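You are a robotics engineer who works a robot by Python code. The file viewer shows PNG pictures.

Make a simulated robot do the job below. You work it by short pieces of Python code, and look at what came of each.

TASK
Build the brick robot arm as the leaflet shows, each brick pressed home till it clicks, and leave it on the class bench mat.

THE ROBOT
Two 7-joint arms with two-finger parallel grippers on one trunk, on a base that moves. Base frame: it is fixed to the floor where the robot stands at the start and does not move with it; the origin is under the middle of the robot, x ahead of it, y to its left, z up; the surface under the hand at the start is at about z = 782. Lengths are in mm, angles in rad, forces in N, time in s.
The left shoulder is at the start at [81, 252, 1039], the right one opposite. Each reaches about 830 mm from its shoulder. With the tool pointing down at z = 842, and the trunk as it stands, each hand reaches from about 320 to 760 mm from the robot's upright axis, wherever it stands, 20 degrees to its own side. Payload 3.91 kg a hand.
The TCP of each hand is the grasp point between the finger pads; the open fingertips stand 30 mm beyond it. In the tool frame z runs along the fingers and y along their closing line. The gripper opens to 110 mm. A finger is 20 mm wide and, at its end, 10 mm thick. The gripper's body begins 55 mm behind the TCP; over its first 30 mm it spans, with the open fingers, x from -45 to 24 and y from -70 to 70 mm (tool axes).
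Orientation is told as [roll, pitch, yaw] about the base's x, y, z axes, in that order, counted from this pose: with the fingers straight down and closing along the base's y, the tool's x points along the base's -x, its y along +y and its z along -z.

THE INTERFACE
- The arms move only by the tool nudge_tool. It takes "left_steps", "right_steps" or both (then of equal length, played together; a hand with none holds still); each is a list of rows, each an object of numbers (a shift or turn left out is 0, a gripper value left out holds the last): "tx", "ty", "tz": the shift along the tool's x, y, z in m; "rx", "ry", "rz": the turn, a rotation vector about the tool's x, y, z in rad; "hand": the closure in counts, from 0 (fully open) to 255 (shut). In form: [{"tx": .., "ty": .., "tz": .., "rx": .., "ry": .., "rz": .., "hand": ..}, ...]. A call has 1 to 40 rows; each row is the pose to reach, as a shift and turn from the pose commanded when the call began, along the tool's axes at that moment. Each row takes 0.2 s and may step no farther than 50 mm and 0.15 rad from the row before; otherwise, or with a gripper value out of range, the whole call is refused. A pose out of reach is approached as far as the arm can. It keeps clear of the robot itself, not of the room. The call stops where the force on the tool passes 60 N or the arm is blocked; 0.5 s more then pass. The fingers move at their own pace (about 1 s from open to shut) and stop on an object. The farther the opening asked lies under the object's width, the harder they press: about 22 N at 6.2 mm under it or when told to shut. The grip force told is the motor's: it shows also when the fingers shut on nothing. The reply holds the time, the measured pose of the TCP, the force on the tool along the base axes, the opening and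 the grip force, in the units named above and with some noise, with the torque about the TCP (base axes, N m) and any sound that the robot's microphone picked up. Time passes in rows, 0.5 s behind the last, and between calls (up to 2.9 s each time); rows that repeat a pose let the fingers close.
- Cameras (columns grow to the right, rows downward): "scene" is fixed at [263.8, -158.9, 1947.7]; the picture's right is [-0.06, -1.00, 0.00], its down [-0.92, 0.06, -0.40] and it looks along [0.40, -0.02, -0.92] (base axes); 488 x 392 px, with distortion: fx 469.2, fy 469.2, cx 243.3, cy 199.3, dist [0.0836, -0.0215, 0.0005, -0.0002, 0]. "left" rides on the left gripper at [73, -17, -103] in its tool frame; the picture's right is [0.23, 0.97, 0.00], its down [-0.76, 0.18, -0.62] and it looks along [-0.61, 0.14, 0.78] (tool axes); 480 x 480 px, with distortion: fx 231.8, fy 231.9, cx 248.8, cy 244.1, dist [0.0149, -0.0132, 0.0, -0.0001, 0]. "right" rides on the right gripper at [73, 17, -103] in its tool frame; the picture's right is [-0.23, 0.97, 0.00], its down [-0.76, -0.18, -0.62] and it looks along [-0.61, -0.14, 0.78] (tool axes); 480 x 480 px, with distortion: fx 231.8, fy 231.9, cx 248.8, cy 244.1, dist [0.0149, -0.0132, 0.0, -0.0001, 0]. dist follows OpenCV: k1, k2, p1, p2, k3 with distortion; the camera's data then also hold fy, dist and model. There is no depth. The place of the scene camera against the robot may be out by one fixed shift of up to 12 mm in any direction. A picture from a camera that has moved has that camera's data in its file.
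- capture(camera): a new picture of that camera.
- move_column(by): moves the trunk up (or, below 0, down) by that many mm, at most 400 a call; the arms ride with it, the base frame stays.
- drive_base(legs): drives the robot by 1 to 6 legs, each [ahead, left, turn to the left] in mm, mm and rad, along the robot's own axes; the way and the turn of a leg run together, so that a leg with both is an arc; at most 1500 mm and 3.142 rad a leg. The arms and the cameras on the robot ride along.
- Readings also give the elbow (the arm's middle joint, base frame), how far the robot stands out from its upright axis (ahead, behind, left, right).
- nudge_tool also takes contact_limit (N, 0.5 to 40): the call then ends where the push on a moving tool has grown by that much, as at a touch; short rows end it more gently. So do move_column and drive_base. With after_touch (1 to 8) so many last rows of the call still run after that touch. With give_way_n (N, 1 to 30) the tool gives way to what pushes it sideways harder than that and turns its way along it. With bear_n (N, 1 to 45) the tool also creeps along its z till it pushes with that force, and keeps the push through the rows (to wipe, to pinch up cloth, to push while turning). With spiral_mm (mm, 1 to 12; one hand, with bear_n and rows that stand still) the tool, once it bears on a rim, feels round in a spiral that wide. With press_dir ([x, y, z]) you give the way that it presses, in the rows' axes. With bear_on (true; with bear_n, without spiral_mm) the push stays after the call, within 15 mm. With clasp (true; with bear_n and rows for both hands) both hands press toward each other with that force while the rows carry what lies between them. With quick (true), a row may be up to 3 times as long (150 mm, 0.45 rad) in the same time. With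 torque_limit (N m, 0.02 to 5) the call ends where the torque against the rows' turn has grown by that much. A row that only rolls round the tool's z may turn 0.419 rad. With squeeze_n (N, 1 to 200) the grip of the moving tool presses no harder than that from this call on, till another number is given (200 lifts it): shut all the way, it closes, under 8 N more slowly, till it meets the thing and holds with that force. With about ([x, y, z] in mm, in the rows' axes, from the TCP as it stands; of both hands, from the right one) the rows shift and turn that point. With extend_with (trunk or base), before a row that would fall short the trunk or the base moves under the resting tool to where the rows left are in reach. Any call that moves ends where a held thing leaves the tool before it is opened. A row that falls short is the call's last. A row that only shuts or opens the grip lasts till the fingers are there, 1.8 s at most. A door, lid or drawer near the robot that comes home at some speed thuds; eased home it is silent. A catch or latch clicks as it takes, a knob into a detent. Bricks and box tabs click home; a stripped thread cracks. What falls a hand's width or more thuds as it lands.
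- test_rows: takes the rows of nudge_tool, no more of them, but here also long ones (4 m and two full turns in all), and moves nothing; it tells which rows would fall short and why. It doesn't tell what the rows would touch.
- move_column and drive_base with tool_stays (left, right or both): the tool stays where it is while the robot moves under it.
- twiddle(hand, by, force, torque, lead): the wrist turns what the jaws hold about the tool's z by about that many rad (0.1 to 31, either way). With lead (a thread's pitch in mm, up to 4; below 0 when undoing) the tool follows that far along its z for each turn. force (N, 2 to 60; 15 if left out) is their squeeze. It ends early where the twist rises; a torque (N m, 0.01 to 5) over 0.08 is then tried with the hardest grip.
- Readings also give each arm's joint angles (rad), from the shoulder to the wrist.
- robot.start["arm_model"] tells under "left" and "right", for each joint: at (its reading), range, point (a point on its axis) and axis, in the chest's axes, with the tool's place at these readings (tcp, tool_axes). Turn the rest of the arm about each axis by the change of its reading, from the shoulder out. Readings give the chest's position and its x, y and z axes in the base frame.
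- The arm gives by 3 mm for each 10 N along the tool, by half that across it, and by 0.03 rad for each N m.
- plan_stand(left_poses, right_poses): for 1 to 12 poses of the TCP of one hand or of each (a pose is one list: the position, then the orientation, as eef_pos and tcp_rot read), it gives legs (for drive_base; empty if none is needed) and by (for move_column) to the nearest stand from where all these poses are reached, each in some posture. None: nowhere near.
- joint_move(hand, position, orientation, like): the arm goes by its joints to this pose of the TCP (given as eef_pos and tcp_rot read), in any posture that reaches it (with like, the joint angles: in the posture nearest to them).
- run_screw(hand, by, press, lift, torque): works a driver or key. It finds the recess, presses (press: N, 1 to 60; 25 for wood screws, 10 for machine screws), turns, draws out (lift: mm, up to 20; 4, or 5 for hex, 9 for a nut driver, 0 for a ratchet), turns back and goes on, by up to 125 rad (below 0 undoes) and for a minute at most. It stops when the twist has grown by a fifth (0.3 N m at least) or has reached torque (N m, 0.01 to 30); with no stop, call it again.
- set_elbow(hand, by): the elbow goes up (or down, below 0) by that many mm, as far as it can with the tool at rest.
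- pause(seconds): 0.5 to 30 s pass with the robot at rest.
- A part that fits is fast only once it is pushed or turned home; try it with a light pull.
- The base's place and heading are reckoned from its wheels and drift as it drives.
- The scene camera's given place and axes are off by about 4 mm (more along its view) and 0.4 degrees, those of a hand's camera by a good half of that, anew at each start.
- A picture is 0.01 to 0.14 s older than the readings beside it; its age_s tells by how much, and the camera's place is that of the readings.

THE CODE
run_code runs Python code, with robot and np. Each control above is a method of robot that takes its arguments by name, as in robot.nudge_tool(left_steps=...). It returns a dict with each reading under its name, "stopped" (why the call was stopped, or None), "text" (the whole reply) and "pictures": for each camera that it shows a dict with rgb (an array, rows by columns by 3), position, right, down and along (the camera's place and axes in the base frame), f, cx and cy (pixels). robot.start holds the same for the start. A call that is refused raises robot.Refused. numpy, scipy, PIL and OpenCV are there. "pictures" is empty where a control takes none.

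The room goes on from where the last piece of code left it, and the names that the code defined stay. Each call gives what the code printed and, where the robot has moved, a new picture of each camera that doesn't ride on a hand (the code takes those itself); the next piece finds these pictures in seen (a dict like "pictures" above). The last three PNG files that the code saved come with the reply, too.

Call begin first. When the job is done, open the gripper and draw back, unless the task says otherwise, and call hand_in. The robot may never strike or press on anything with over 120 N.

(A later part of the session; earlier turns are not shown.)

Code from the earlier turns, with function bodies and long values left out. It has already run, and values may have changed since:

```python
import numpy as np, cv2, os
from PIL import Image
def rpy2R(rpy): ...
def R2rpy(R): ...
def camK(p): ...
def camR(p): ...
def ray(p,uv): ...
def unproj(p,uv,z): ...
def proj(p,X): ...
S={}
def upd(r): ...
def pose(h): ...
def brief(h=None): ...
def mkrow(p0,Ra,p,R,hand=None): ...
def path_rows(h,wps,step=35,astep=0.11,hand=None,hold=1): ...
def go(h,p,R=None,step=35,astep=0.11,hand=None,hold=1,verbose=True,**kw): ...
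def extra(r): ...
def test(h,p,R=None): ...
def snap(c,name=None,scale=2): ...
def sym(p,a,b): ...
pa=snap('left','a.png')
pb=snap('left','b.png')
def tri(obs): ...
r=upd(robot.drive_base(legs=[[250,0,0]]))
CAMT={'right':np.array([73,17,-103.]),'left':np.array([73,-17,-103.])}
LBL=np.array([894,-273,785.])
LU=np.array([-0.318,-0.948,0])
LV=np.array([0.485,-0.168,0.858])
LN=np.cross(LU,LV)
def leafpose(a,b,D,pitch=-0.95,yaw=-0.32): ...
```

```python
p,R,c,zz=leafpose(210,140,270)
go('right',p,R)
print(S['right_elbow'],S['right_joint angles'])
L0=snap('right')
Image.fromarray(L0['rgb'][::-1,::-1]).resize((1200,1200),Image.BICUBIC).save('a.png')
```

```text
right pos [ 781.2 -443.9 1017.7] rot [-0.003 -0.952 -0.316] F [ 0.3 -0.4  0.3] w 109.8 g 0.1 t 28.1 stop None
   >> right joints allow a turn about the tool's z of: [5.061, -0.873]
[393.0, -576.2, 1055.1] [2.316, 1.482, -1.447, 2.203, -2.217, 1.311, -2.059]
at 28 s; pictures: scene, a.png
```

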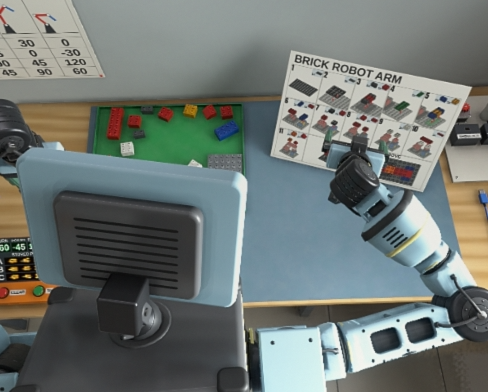

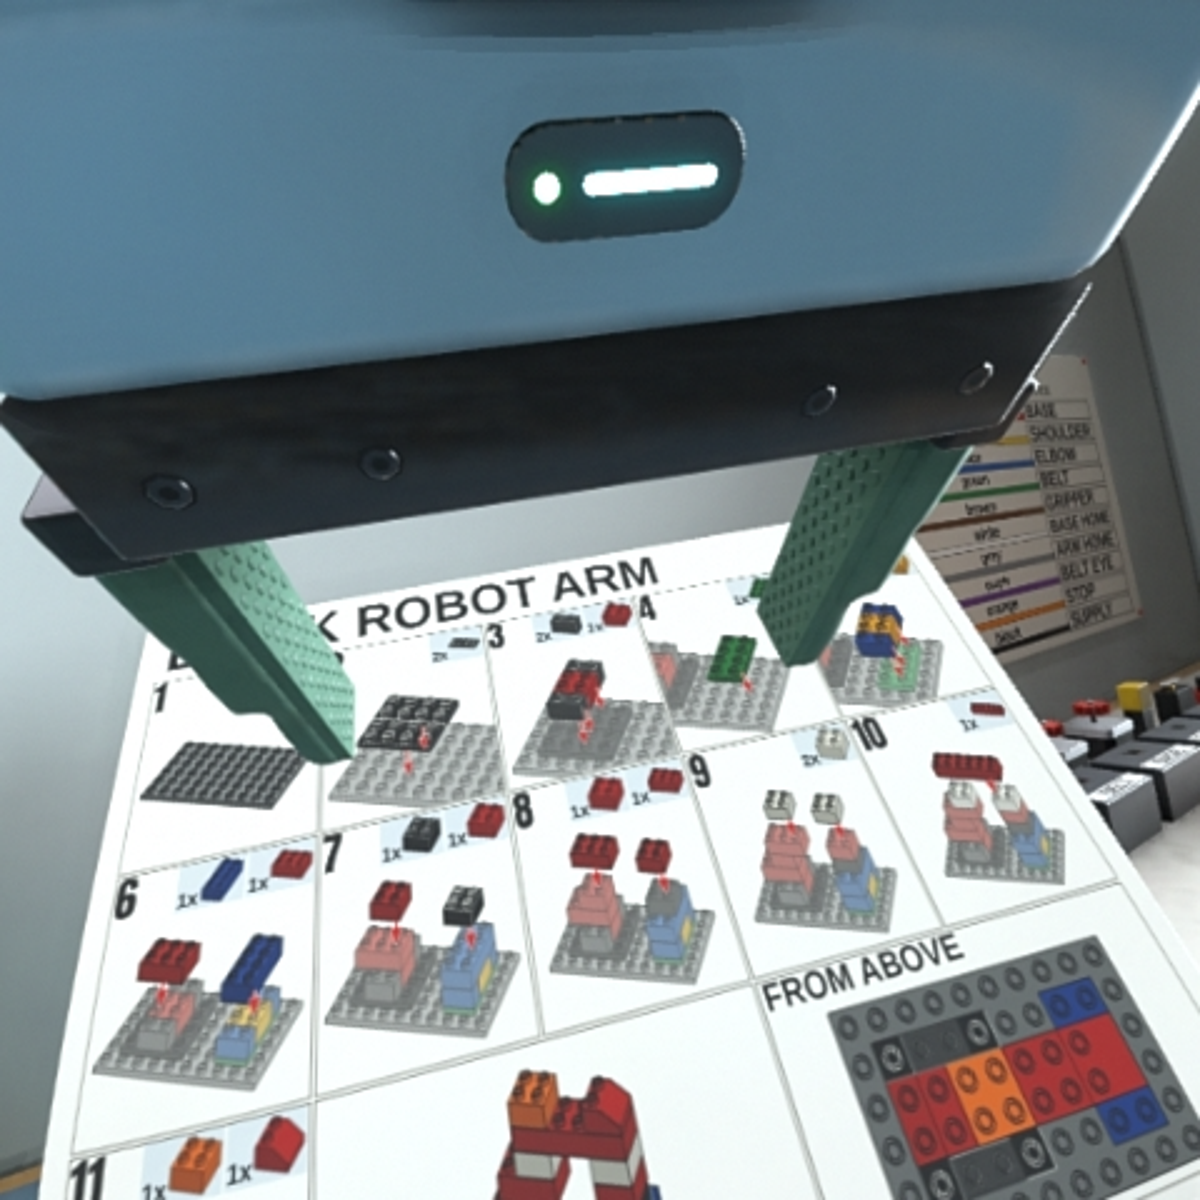

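```python
def rect(p,O,U,V,ar,br,s=8,interp=cv2.INTER_CUBIC):
    a=np.arange(ar[0],ar[1],1/s); b=np.arange(br[1],br[0],-1/s)
    A,B=np.meshgrid(a,b)
    X=np.array(O)+A[...,None]*np.array(U)+B[...,None]*np.array(V)
    c=(X-np.array(p['position']))@camR(p).T
    x=c[...,0]/c[...,2]; y=c[...,1]/c[...,2]; r2=x*x+y*y; k=p['dist']
    f=1+k[0]*r2+k[1]*r2*r2
    xd=x*f+2*k[2]*x*y+k[3]*(r2+2*x*x); yd=y*f+k[2]*(r2+2*y*y)+2*k[3]*x*y
    u=xd*p['f']+p['cx']; v=yd*p['fy']+p['cy']
    bad=(c[...,2]<1)|(r2>3); u[bad]=-10
    return cv2.remap(p['rgb'],u.astype(np.float32),v.astype(np.float32),interp)
def save(a,n): Image.fromarray(np.clip(a,0,255).astype(np.uint8)).save(n)
save(rect(L0,LBL,LU,LV,(-20,440),(-10,310),s=3),'a.png')
p,R,c,zz=leafpose(130,210,200); print(c)
go('right',p,R)
L1=snap('right')
save(rect(L1,LBL,LU,LV,(-20,440),(-10,310),s=3),'b.png')
```

```text
60.45447418866961
right pos [ 905.5 -413.7 1046.8] rot [-0.005 -0.952 -0.318] F [-0.5  0.8 -1. ] w 109.8 g 0.1 t 29.6 stop None
   >> right joints allow a turn about the tool's z of: [5.76, -0.873]
at 30 s; pictures: scene, a.png, b.png
```

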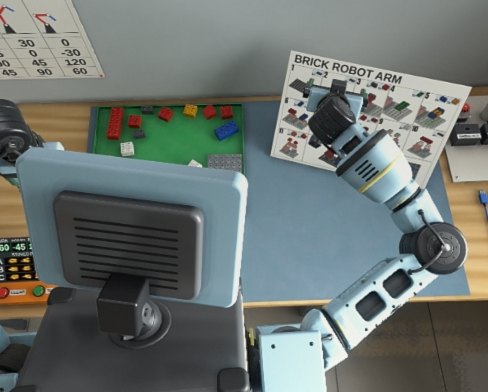

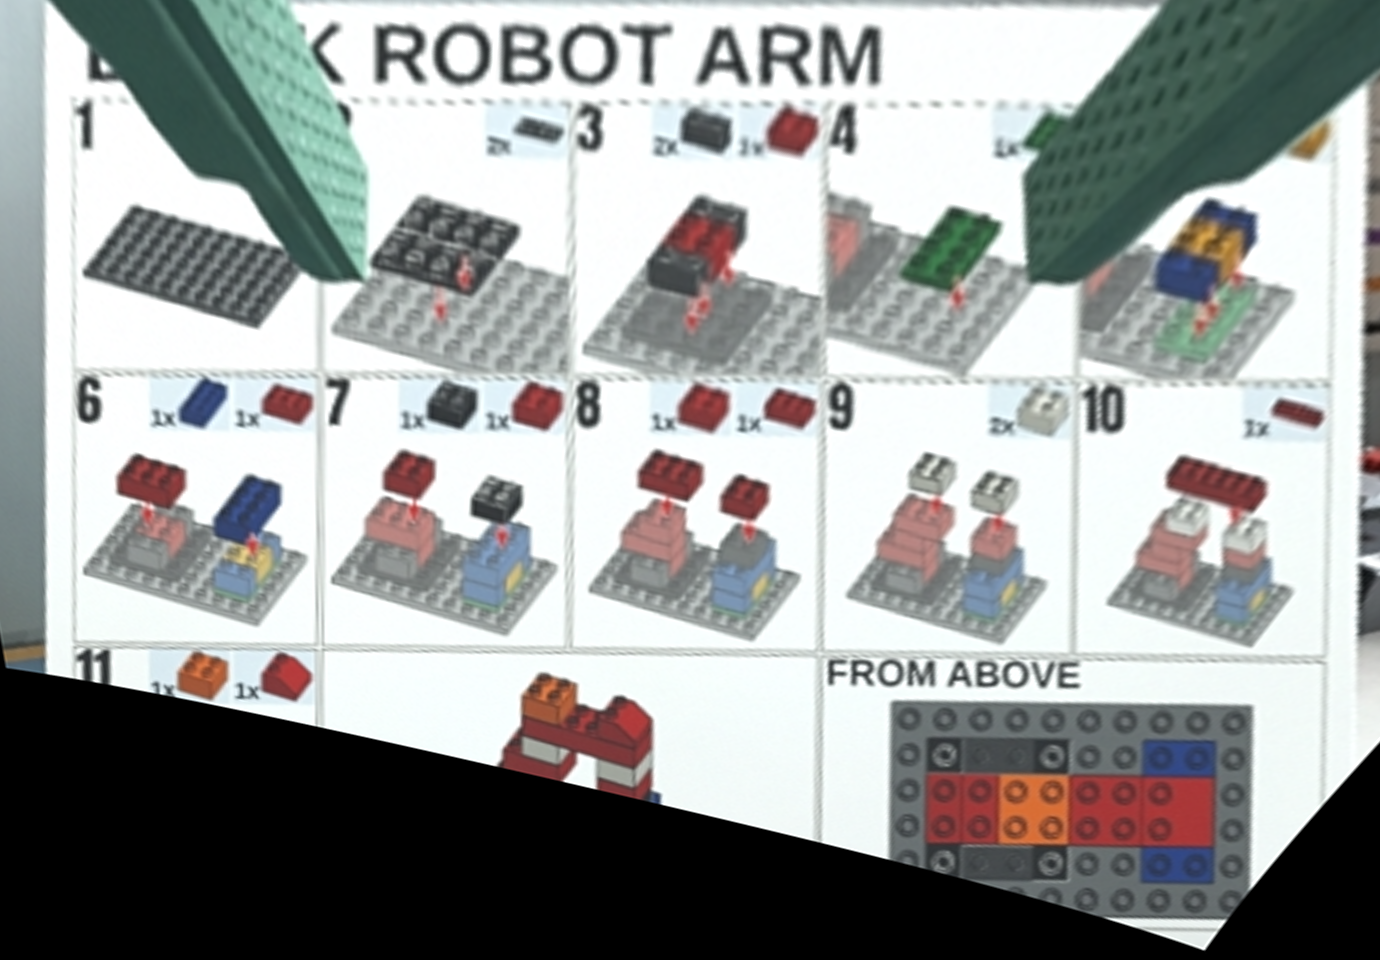

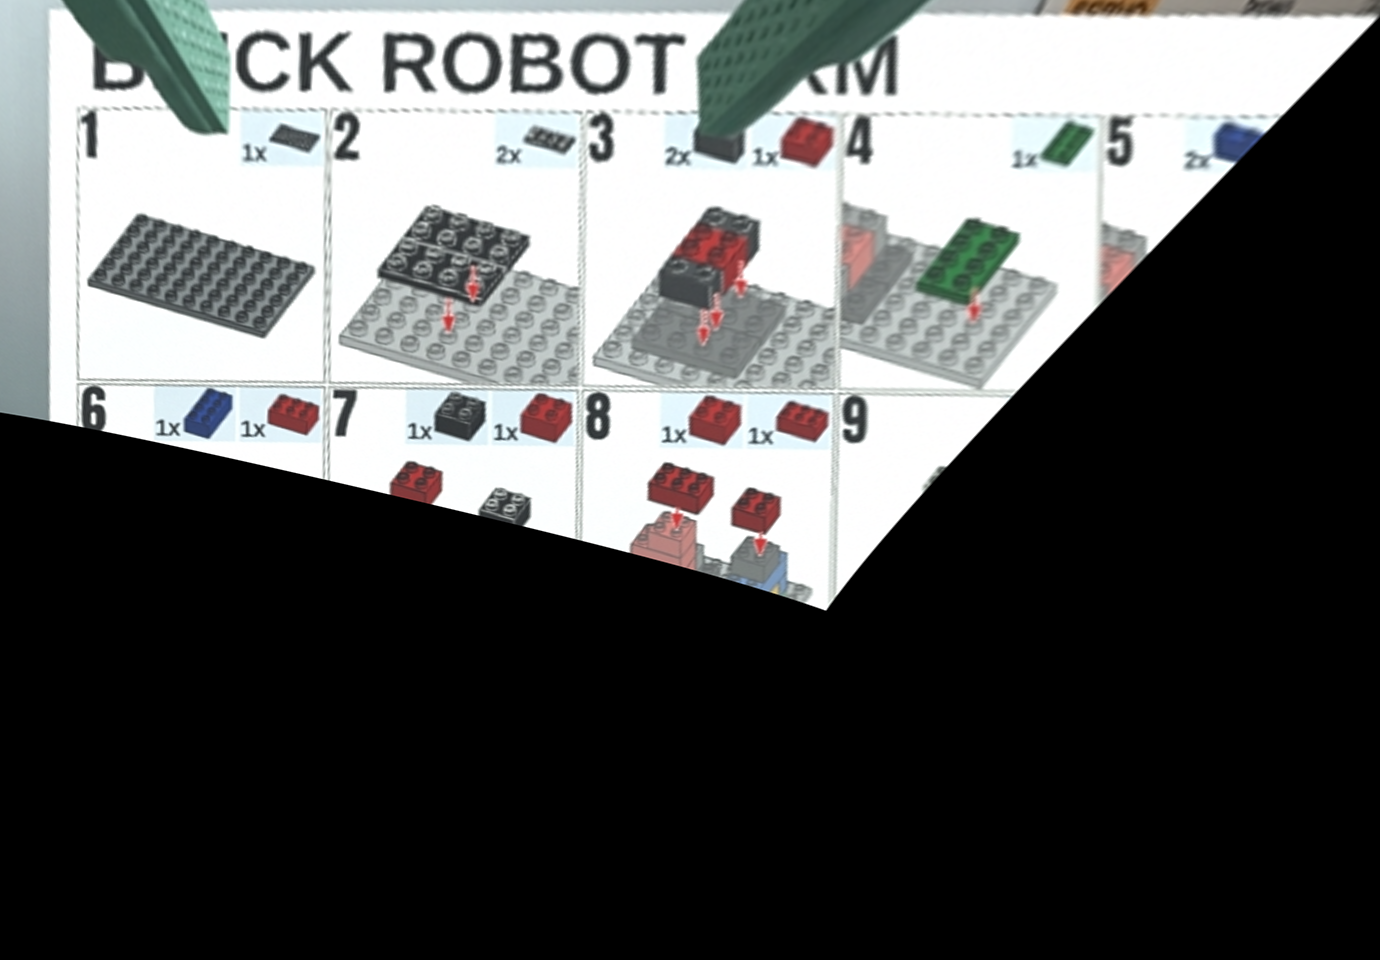

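```python
LP={}
for key,a,b in (('23',150,228),('45',315,228)):
    p,R,c,zz=leafpose(a,b,178); print(c)
    go('right',p,R,contact_limit=5) if False else go('right',p,R)
    LP[key]=[snap('right') for i in range(3)]
def avg(ps):
    q=dict(ps[0]); q['rgb']=np.mean([x['rgb'] for x in ps],0).astype(np.float32); return q
save(rect(avg(LP['23']),LBL,LU,LV,(85,265),(175,280),s=8),'a.png')
save(rect(avg(LP['45']),LBL,LU,LV,(250,430),(175,280),s=8),'b.png')
```

```text
38.45447418866969
right pos [ 922.  -442.2 1053.2] rot [ 0.012 -0.949 -0.327] F [0.6 0.5 0.5] w 109.8 g 0.1 t 30.4 stop None
   >> right joints allow a turn about the tool's z of: [5.76, -0.873]
38.454474188669636
right pos [ 865.8 -595.5 1054.2] rot [ 0.    -0.949 -0.315] F [-0.2  0.1  0.6] w 109.8 g 0.1 t 31.7 stop None
   >> right joints allow a turn about the tool's z of: [5.585, -0.349]
at 32 s; pictures: scene, a.png, b.png
```

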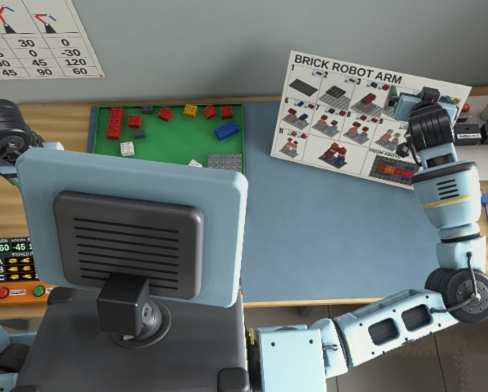

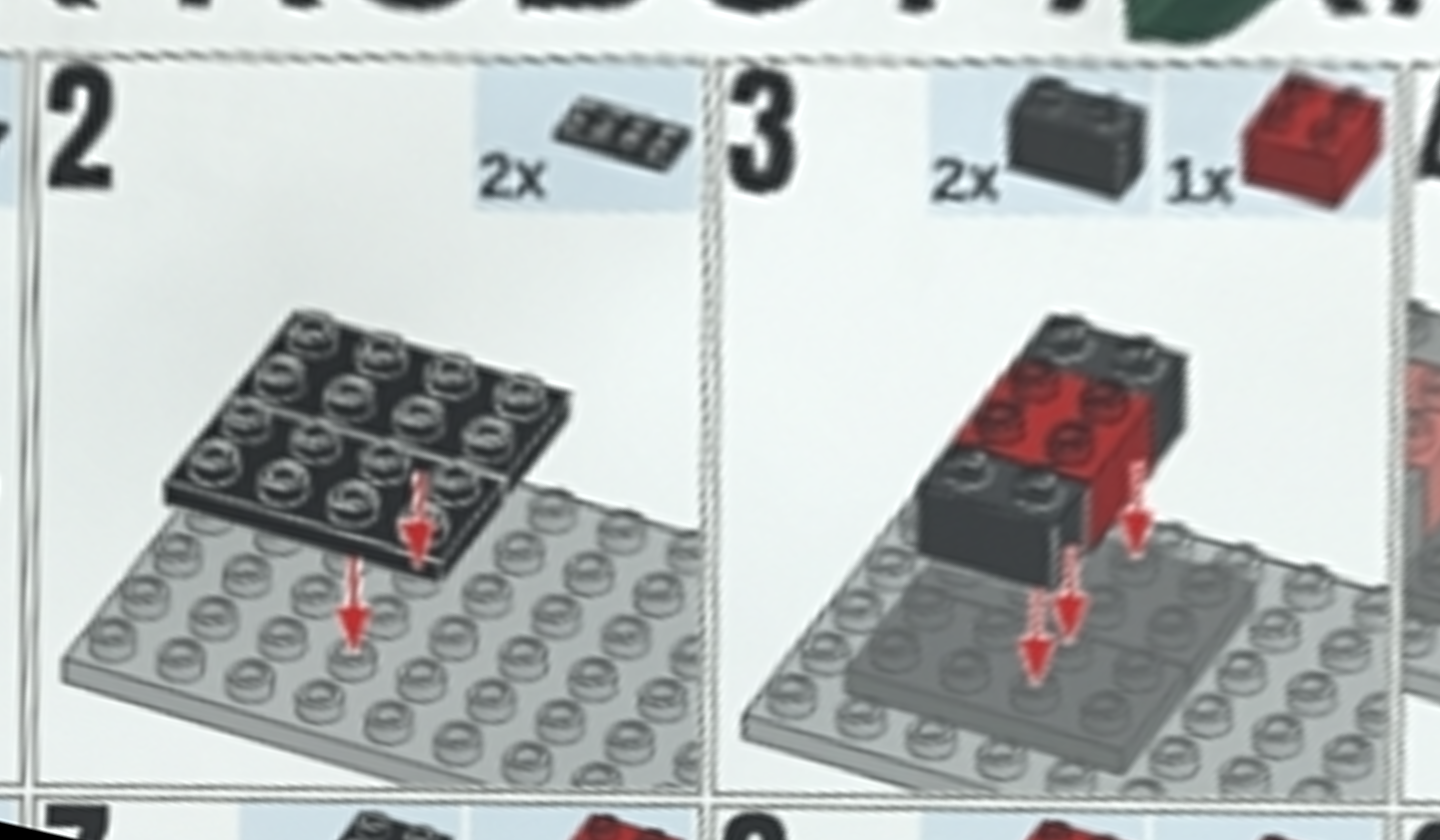

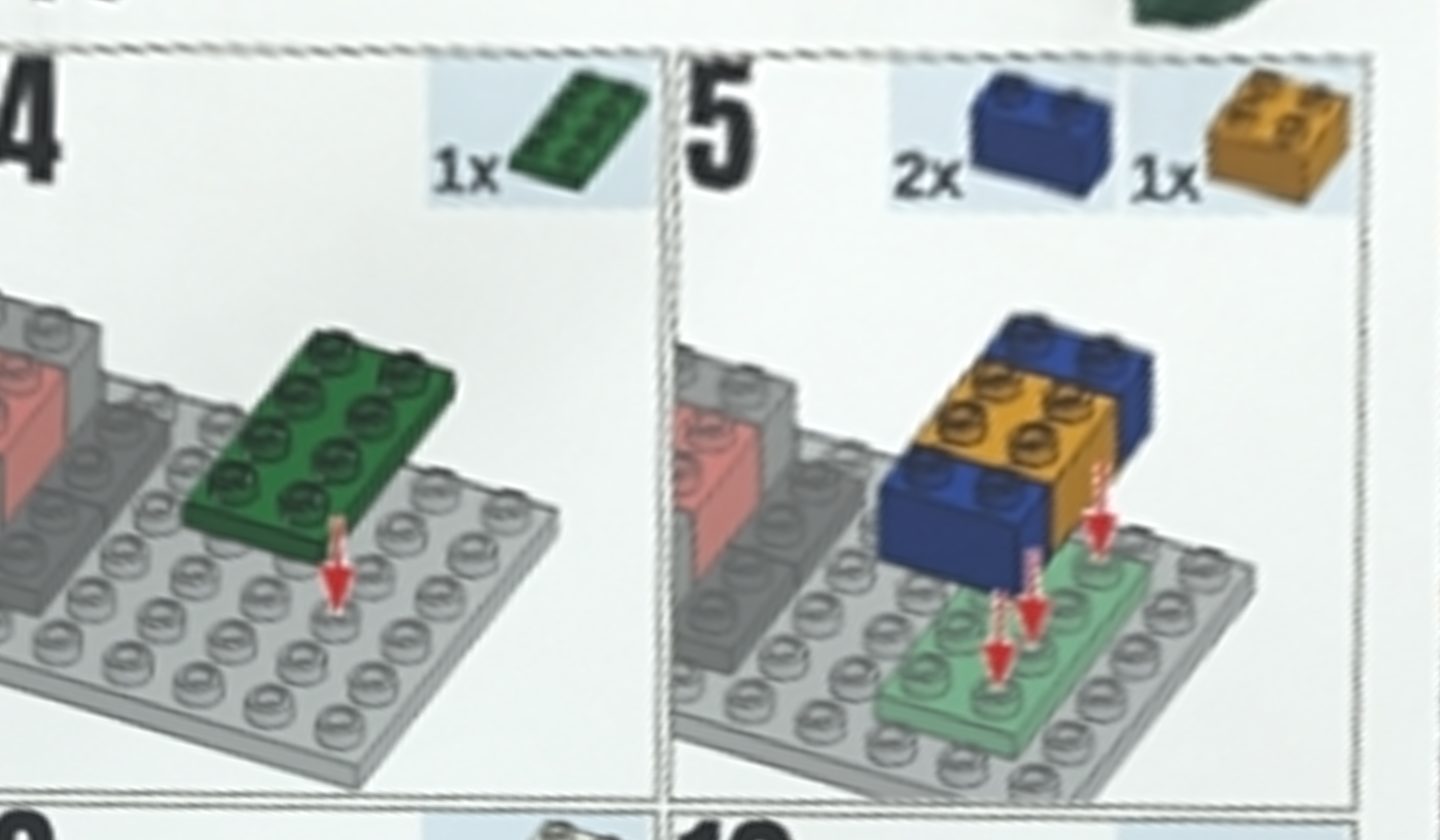

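```python
for key,a,b in (('910',315,145),('78',190,145),('67',70,145)):
    p,R,c,zz=leafpose(a,b,174); print(c,zz)
    go('right',p,R)
    LP[key]=[snap('right') for i in range(3)]
    print(S['right_elbow'])
save(rect(avg(LP['67']),LBL,LU,LV,(0,180),(85,190),s=8),'a.png')
save(rect(avg(LP['78']),LBL,LU,LV,(120,300),(85,190),s=8),'b.png')
save(rect(avg(LP['910']),LBL,LU,LV,(250,430),(85,190),s=8),'c.png')
```

```text
34.4544741886696 955.2617903332352
right pos [ 832.6 -585.6  979.5] rot [-0.005 -0.952 -0.327] F [-0.1 -0.6 -0.6] w 109.8 g 0.0 t 32.8 stop None
   >> right joints allow a turn about the tool's z of: [5.411, -0.524]
[383.9, -580.0, 1049.9]
34.45447418866959 955.2617903332352
right pos [ 871.8 -468.8  981.3] rot [-0.001 -0.951 -0.318] F [ 0.  -0.2  0.3] w 109.8 g 0.0 t 34.2 stop None
   >> right joints allow a turn about the tool's z of: [5.236, -0.873]
[453.2, -561.4, 1057.8]
34.4544741886696 955.2617903332352
right pos [ 913.6 -354.6  978.1] rot [-0.001 -0.951 -0.318] F [-0.3  0.3  0.2] w 109.8 g 0.0 t 35.5 stop None
   >> right joints allow a turn about the tool's z of: [5.411, -1.222]
[540.1, -513.2, 1064.4]
at 35 s; pictures: scene, a.png, b.png, c.png
```

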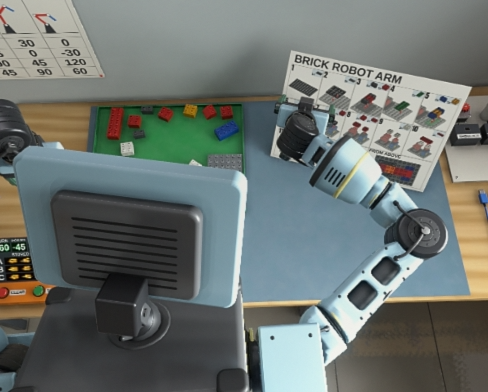

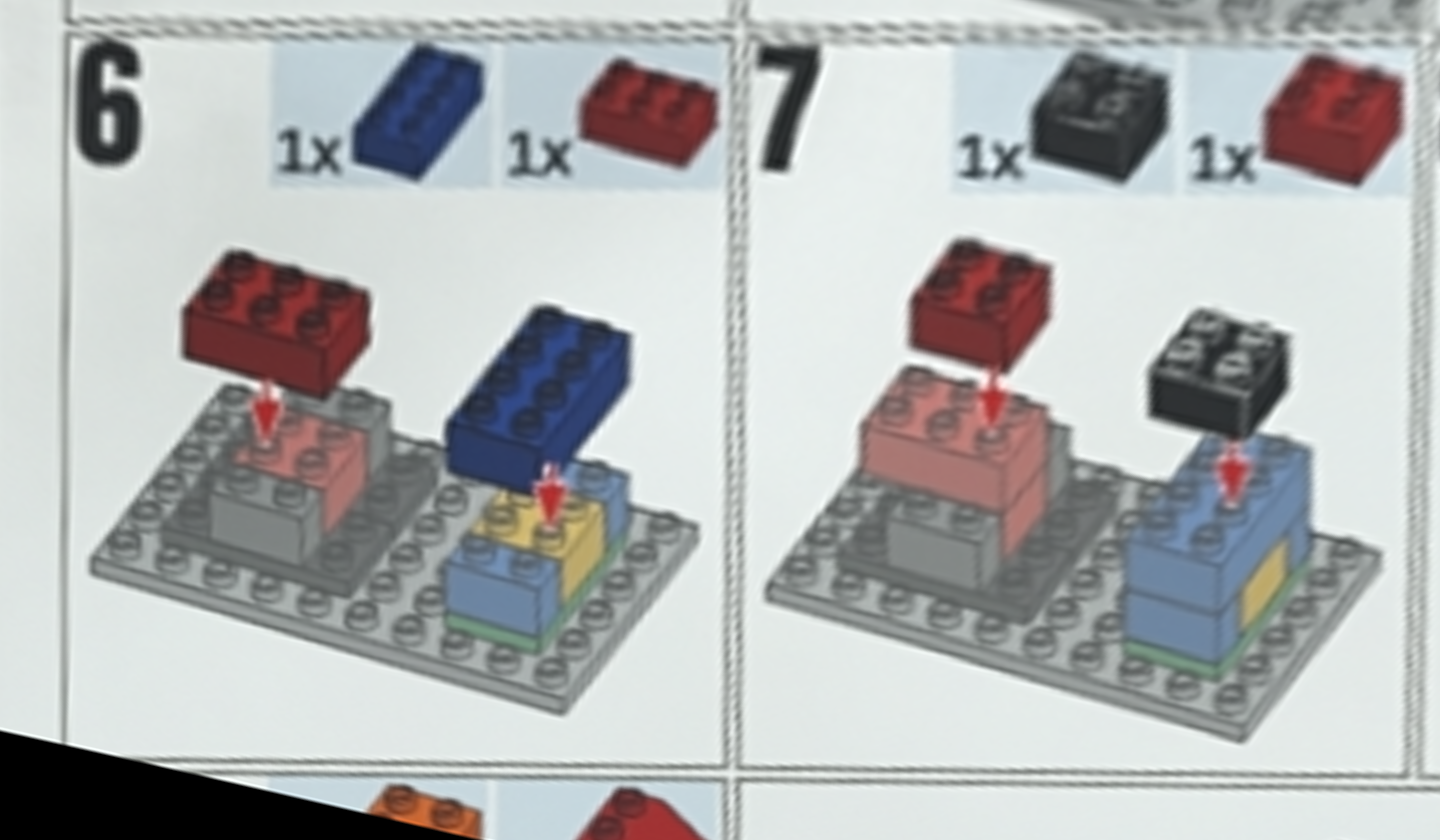

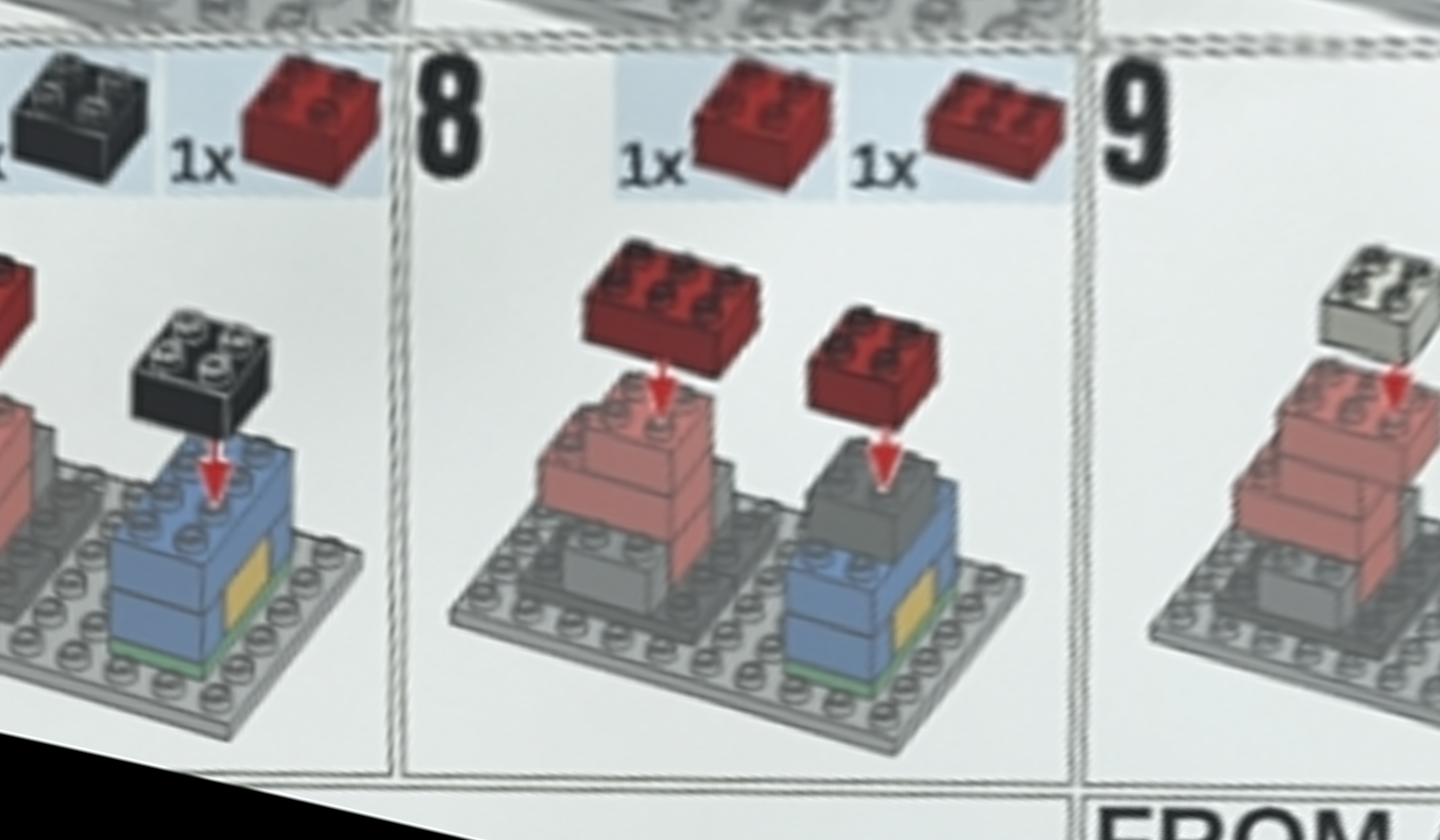

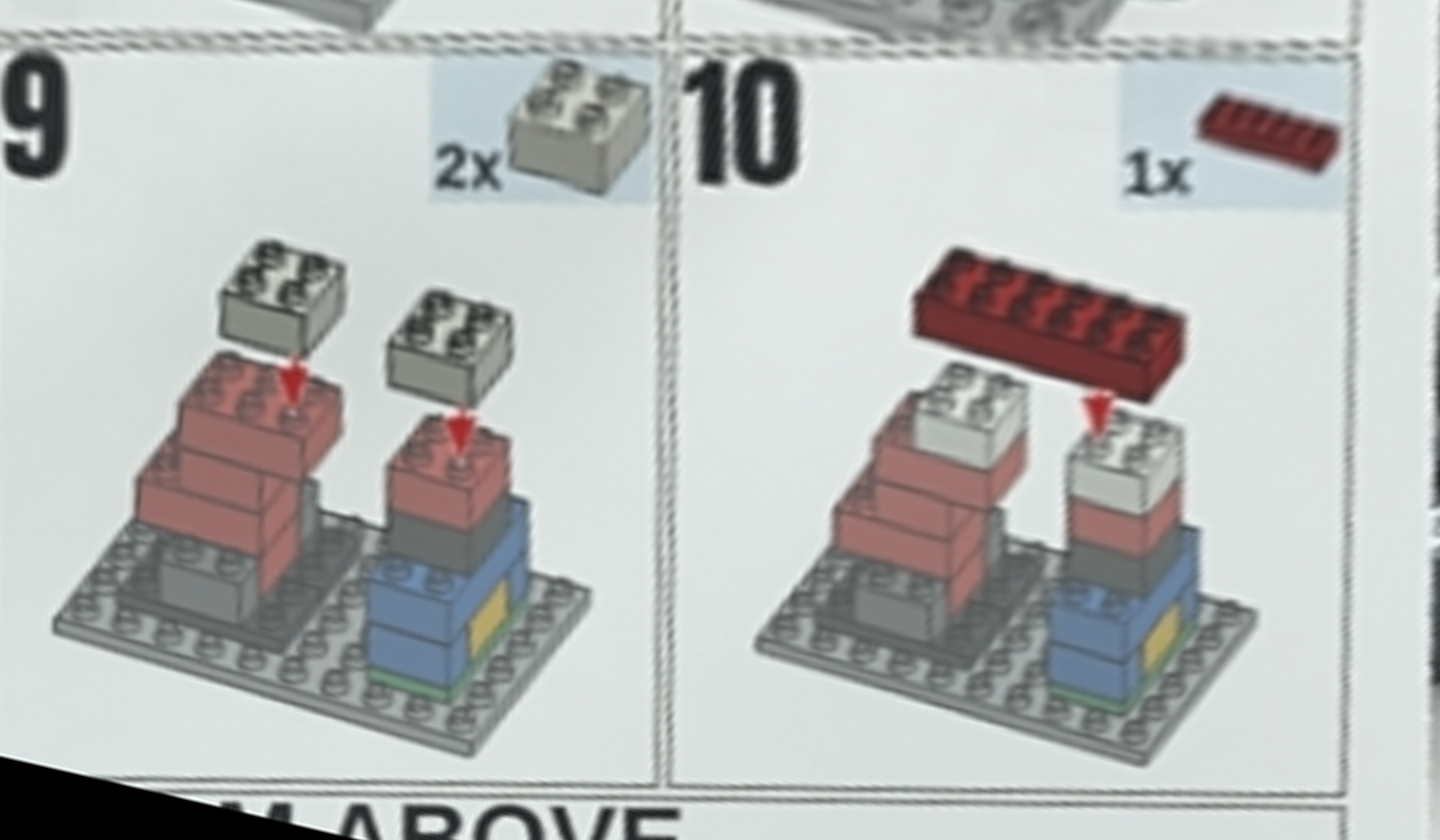

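```python
for key,a,b in (('11',65,50),('fin',170,50),('top',320,50)):
    p,R,c,zz=leafpose(a,b,174); print(c,zz)
    go('right',p,R)
    LP[key]=[snap('right') for i in range(3)]
    print(S['right_elbow'])
save(rect(avg(LP['11']),LBL,LU,LV,(0,110),(-5,100),s=10),'a.png')
save(rect(avg(LP['fin']),LBL,LU,LV,(110,240),(-5,100),s=10),'b.png')
save(rect(avg(LP['top']),LBL,LU,LV,(250,430),(-5,100),s=8),'c.png')
```

```text
34.45447418866963 873.7517903332352
right pos [ 862.6 -331.4  903.2] rot [ 0.01  -0.95  -0.325] F [ 0.5 -0.8  0.4] w 109.8 g 0.1 t 36.5 stop None
   >> right joints allow a turn about the tool's z of: [5.236, -1.745]
[524.6, -525.4, 1033.5]
34.45447418866963 873.7517903332352
right pos [ 832.7 -430.3  899.8] rot [-0.007 -0.94  -0.312] F [0.1 0.1 0.9] w 109.8 g 0.0 t 37.8 stop None
   >> right joints allow a turn about the tool's z of: [4.887, -1.222]
[437.2, -565.5, 1036.1]
34.45447418866967 873.7517903332352
right pos [ 783.6 -571.5  897.1] rot [ 0.    -0.959 -0.325] F [0.9 0.1 0.3] w 109.8 g 0.0 t 39.4 stop None
   >> right joints allow a turn about the tool's z of: [5.061, -0.873]
[336.3, -584.1, 1050.1]
at 39 s; pictures: scene, a.png, b.png, c.png
```

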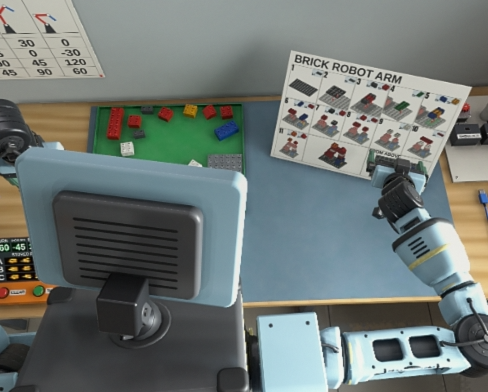

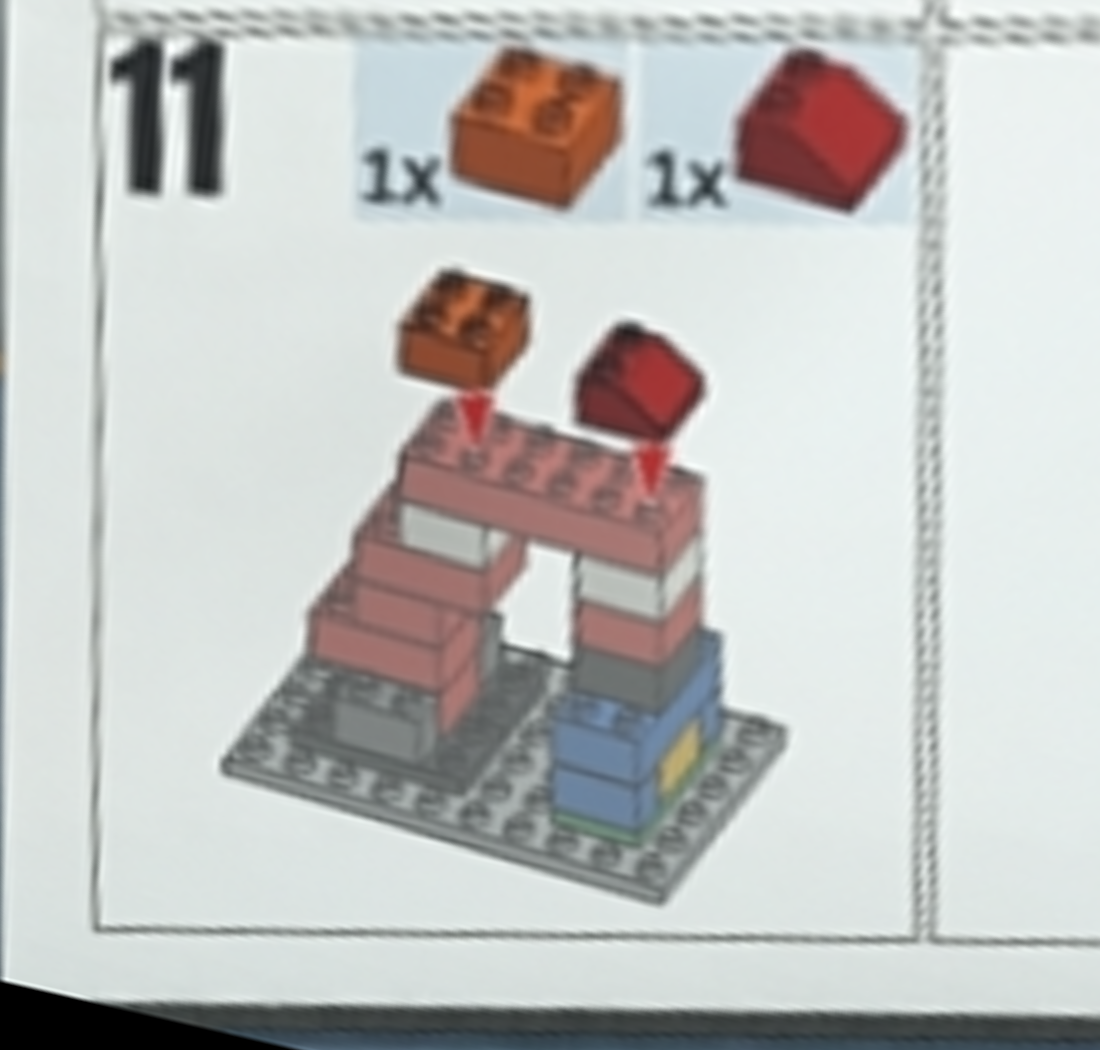

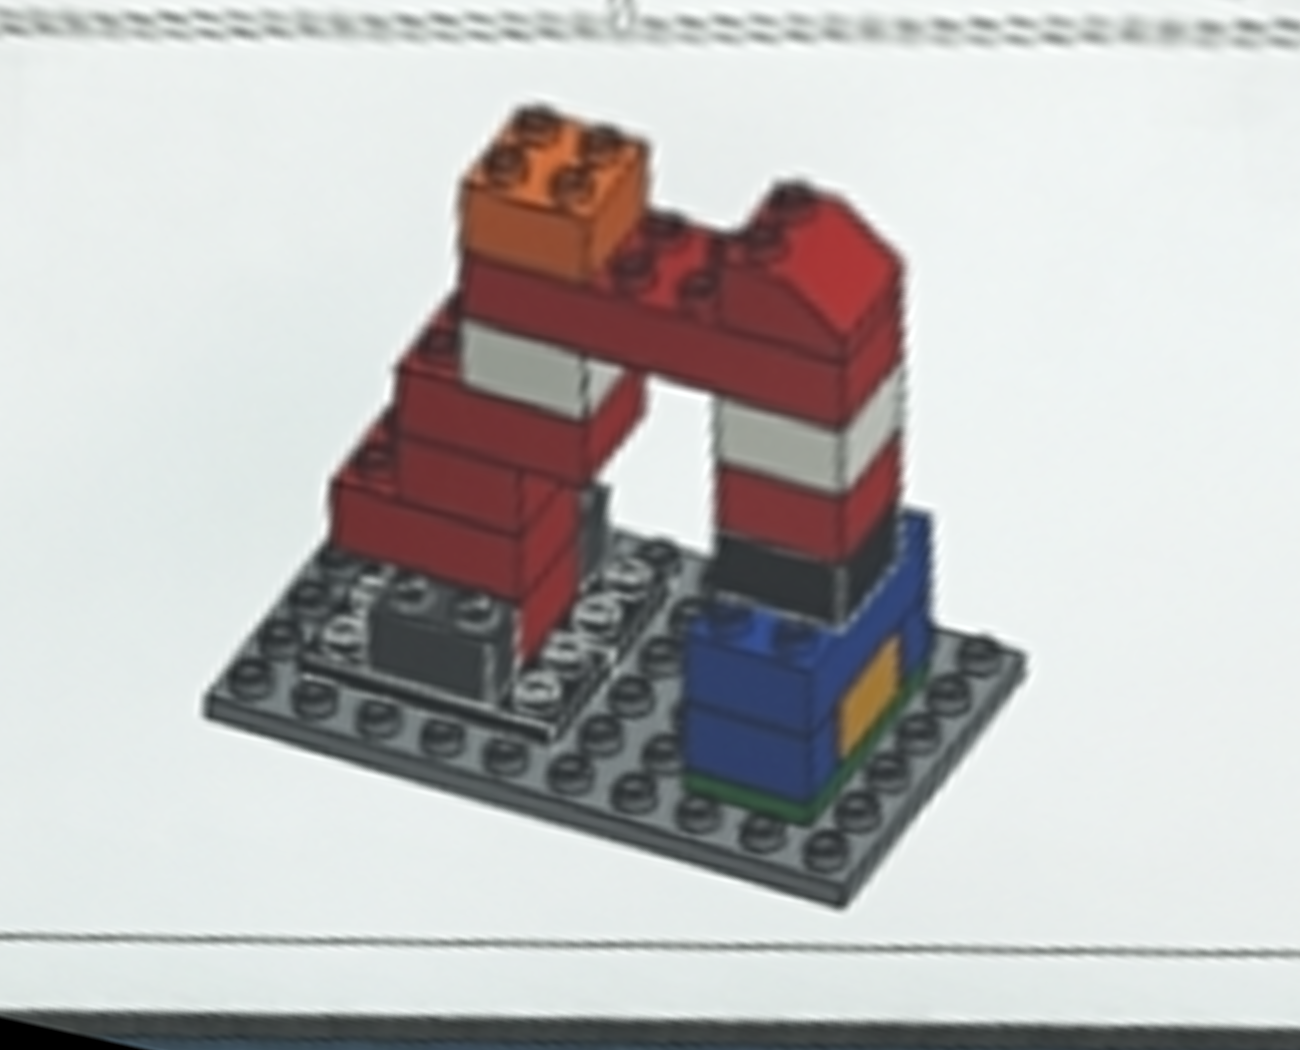

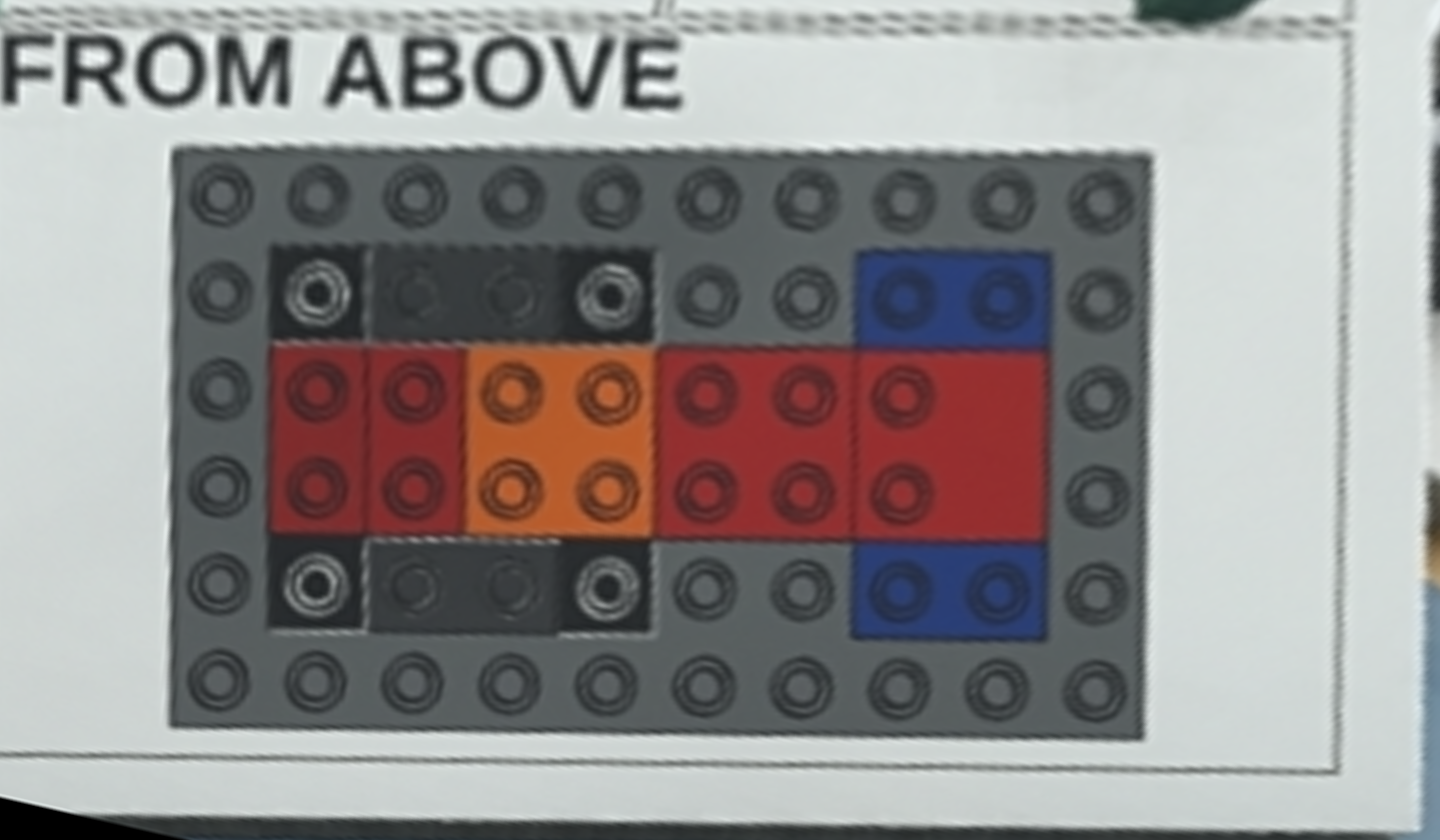

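```python
p,R=pose('right')
go('right',p+LN*70,R)
go('right',[760,-300,960],rpy2R([0,-0.3,0]))
print(test('right',[860,-110,920],rpy2R([0,0,0])))
go('right',[860,-110,920],rpy2R([0,0,0]))
print(S['right_elbow'],S['right_joint angles'])
T0=snap('right')
def show(p,n='a.png',s=2.5):
    a=p['rgb'][:300][::-1,::-1]
    Image.fromarray(np.clip(a,0,255).astype(np.uint8)).resize((int(480*s),int(300*s)),Image.BICUBIC).save(n)
show(T0)
def topview(p,z,xr,yr,s=4):
    # picture up = +x, picture right = -y
    return rect(p,[0,0,z],[0,-1,0],[1,0,0],(-yr[1],-yr[0]),xr,s)
save(topview(T0,792,(700,1000),(-250,100)),'b.png')
```

```text
right pos [ 728.4 -553.8  933.6] rot [-0.002 -0.957 -0.327] F [ 0.1 -0.3 -0.9] w 109.8 g 0.0 t 40.8 stop None
   >> right joints allow a turn about the tool's z of: [5.411, -0.873]
right pos [ 758.1 -298.   962.3] rot [ 0.002 -0.299  0.004] F [0.6 0.1 0.5] w 109.8 g 0.1 t 43.2 stop None
   >> right joints allow a turn about the tool's z of: [5.236, -0.698]
every row is in reach
right pos [ 857.7 -111.   922.8] rot [-0.001  0.001  0.002] F [ 0.5 -0.1 -0.3] w 109.8 g 0.1 t 45.3 stop None
   >> right joints allow a turn about the tool's z of: [5.061, -0.698]
[658.8, -337.6, 1060.3] [2.18, 0.368, -1.407, 1.311, -1.588, 1.747, -2.194]
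at 45 s; pictures: scene, a.png, b.png
```

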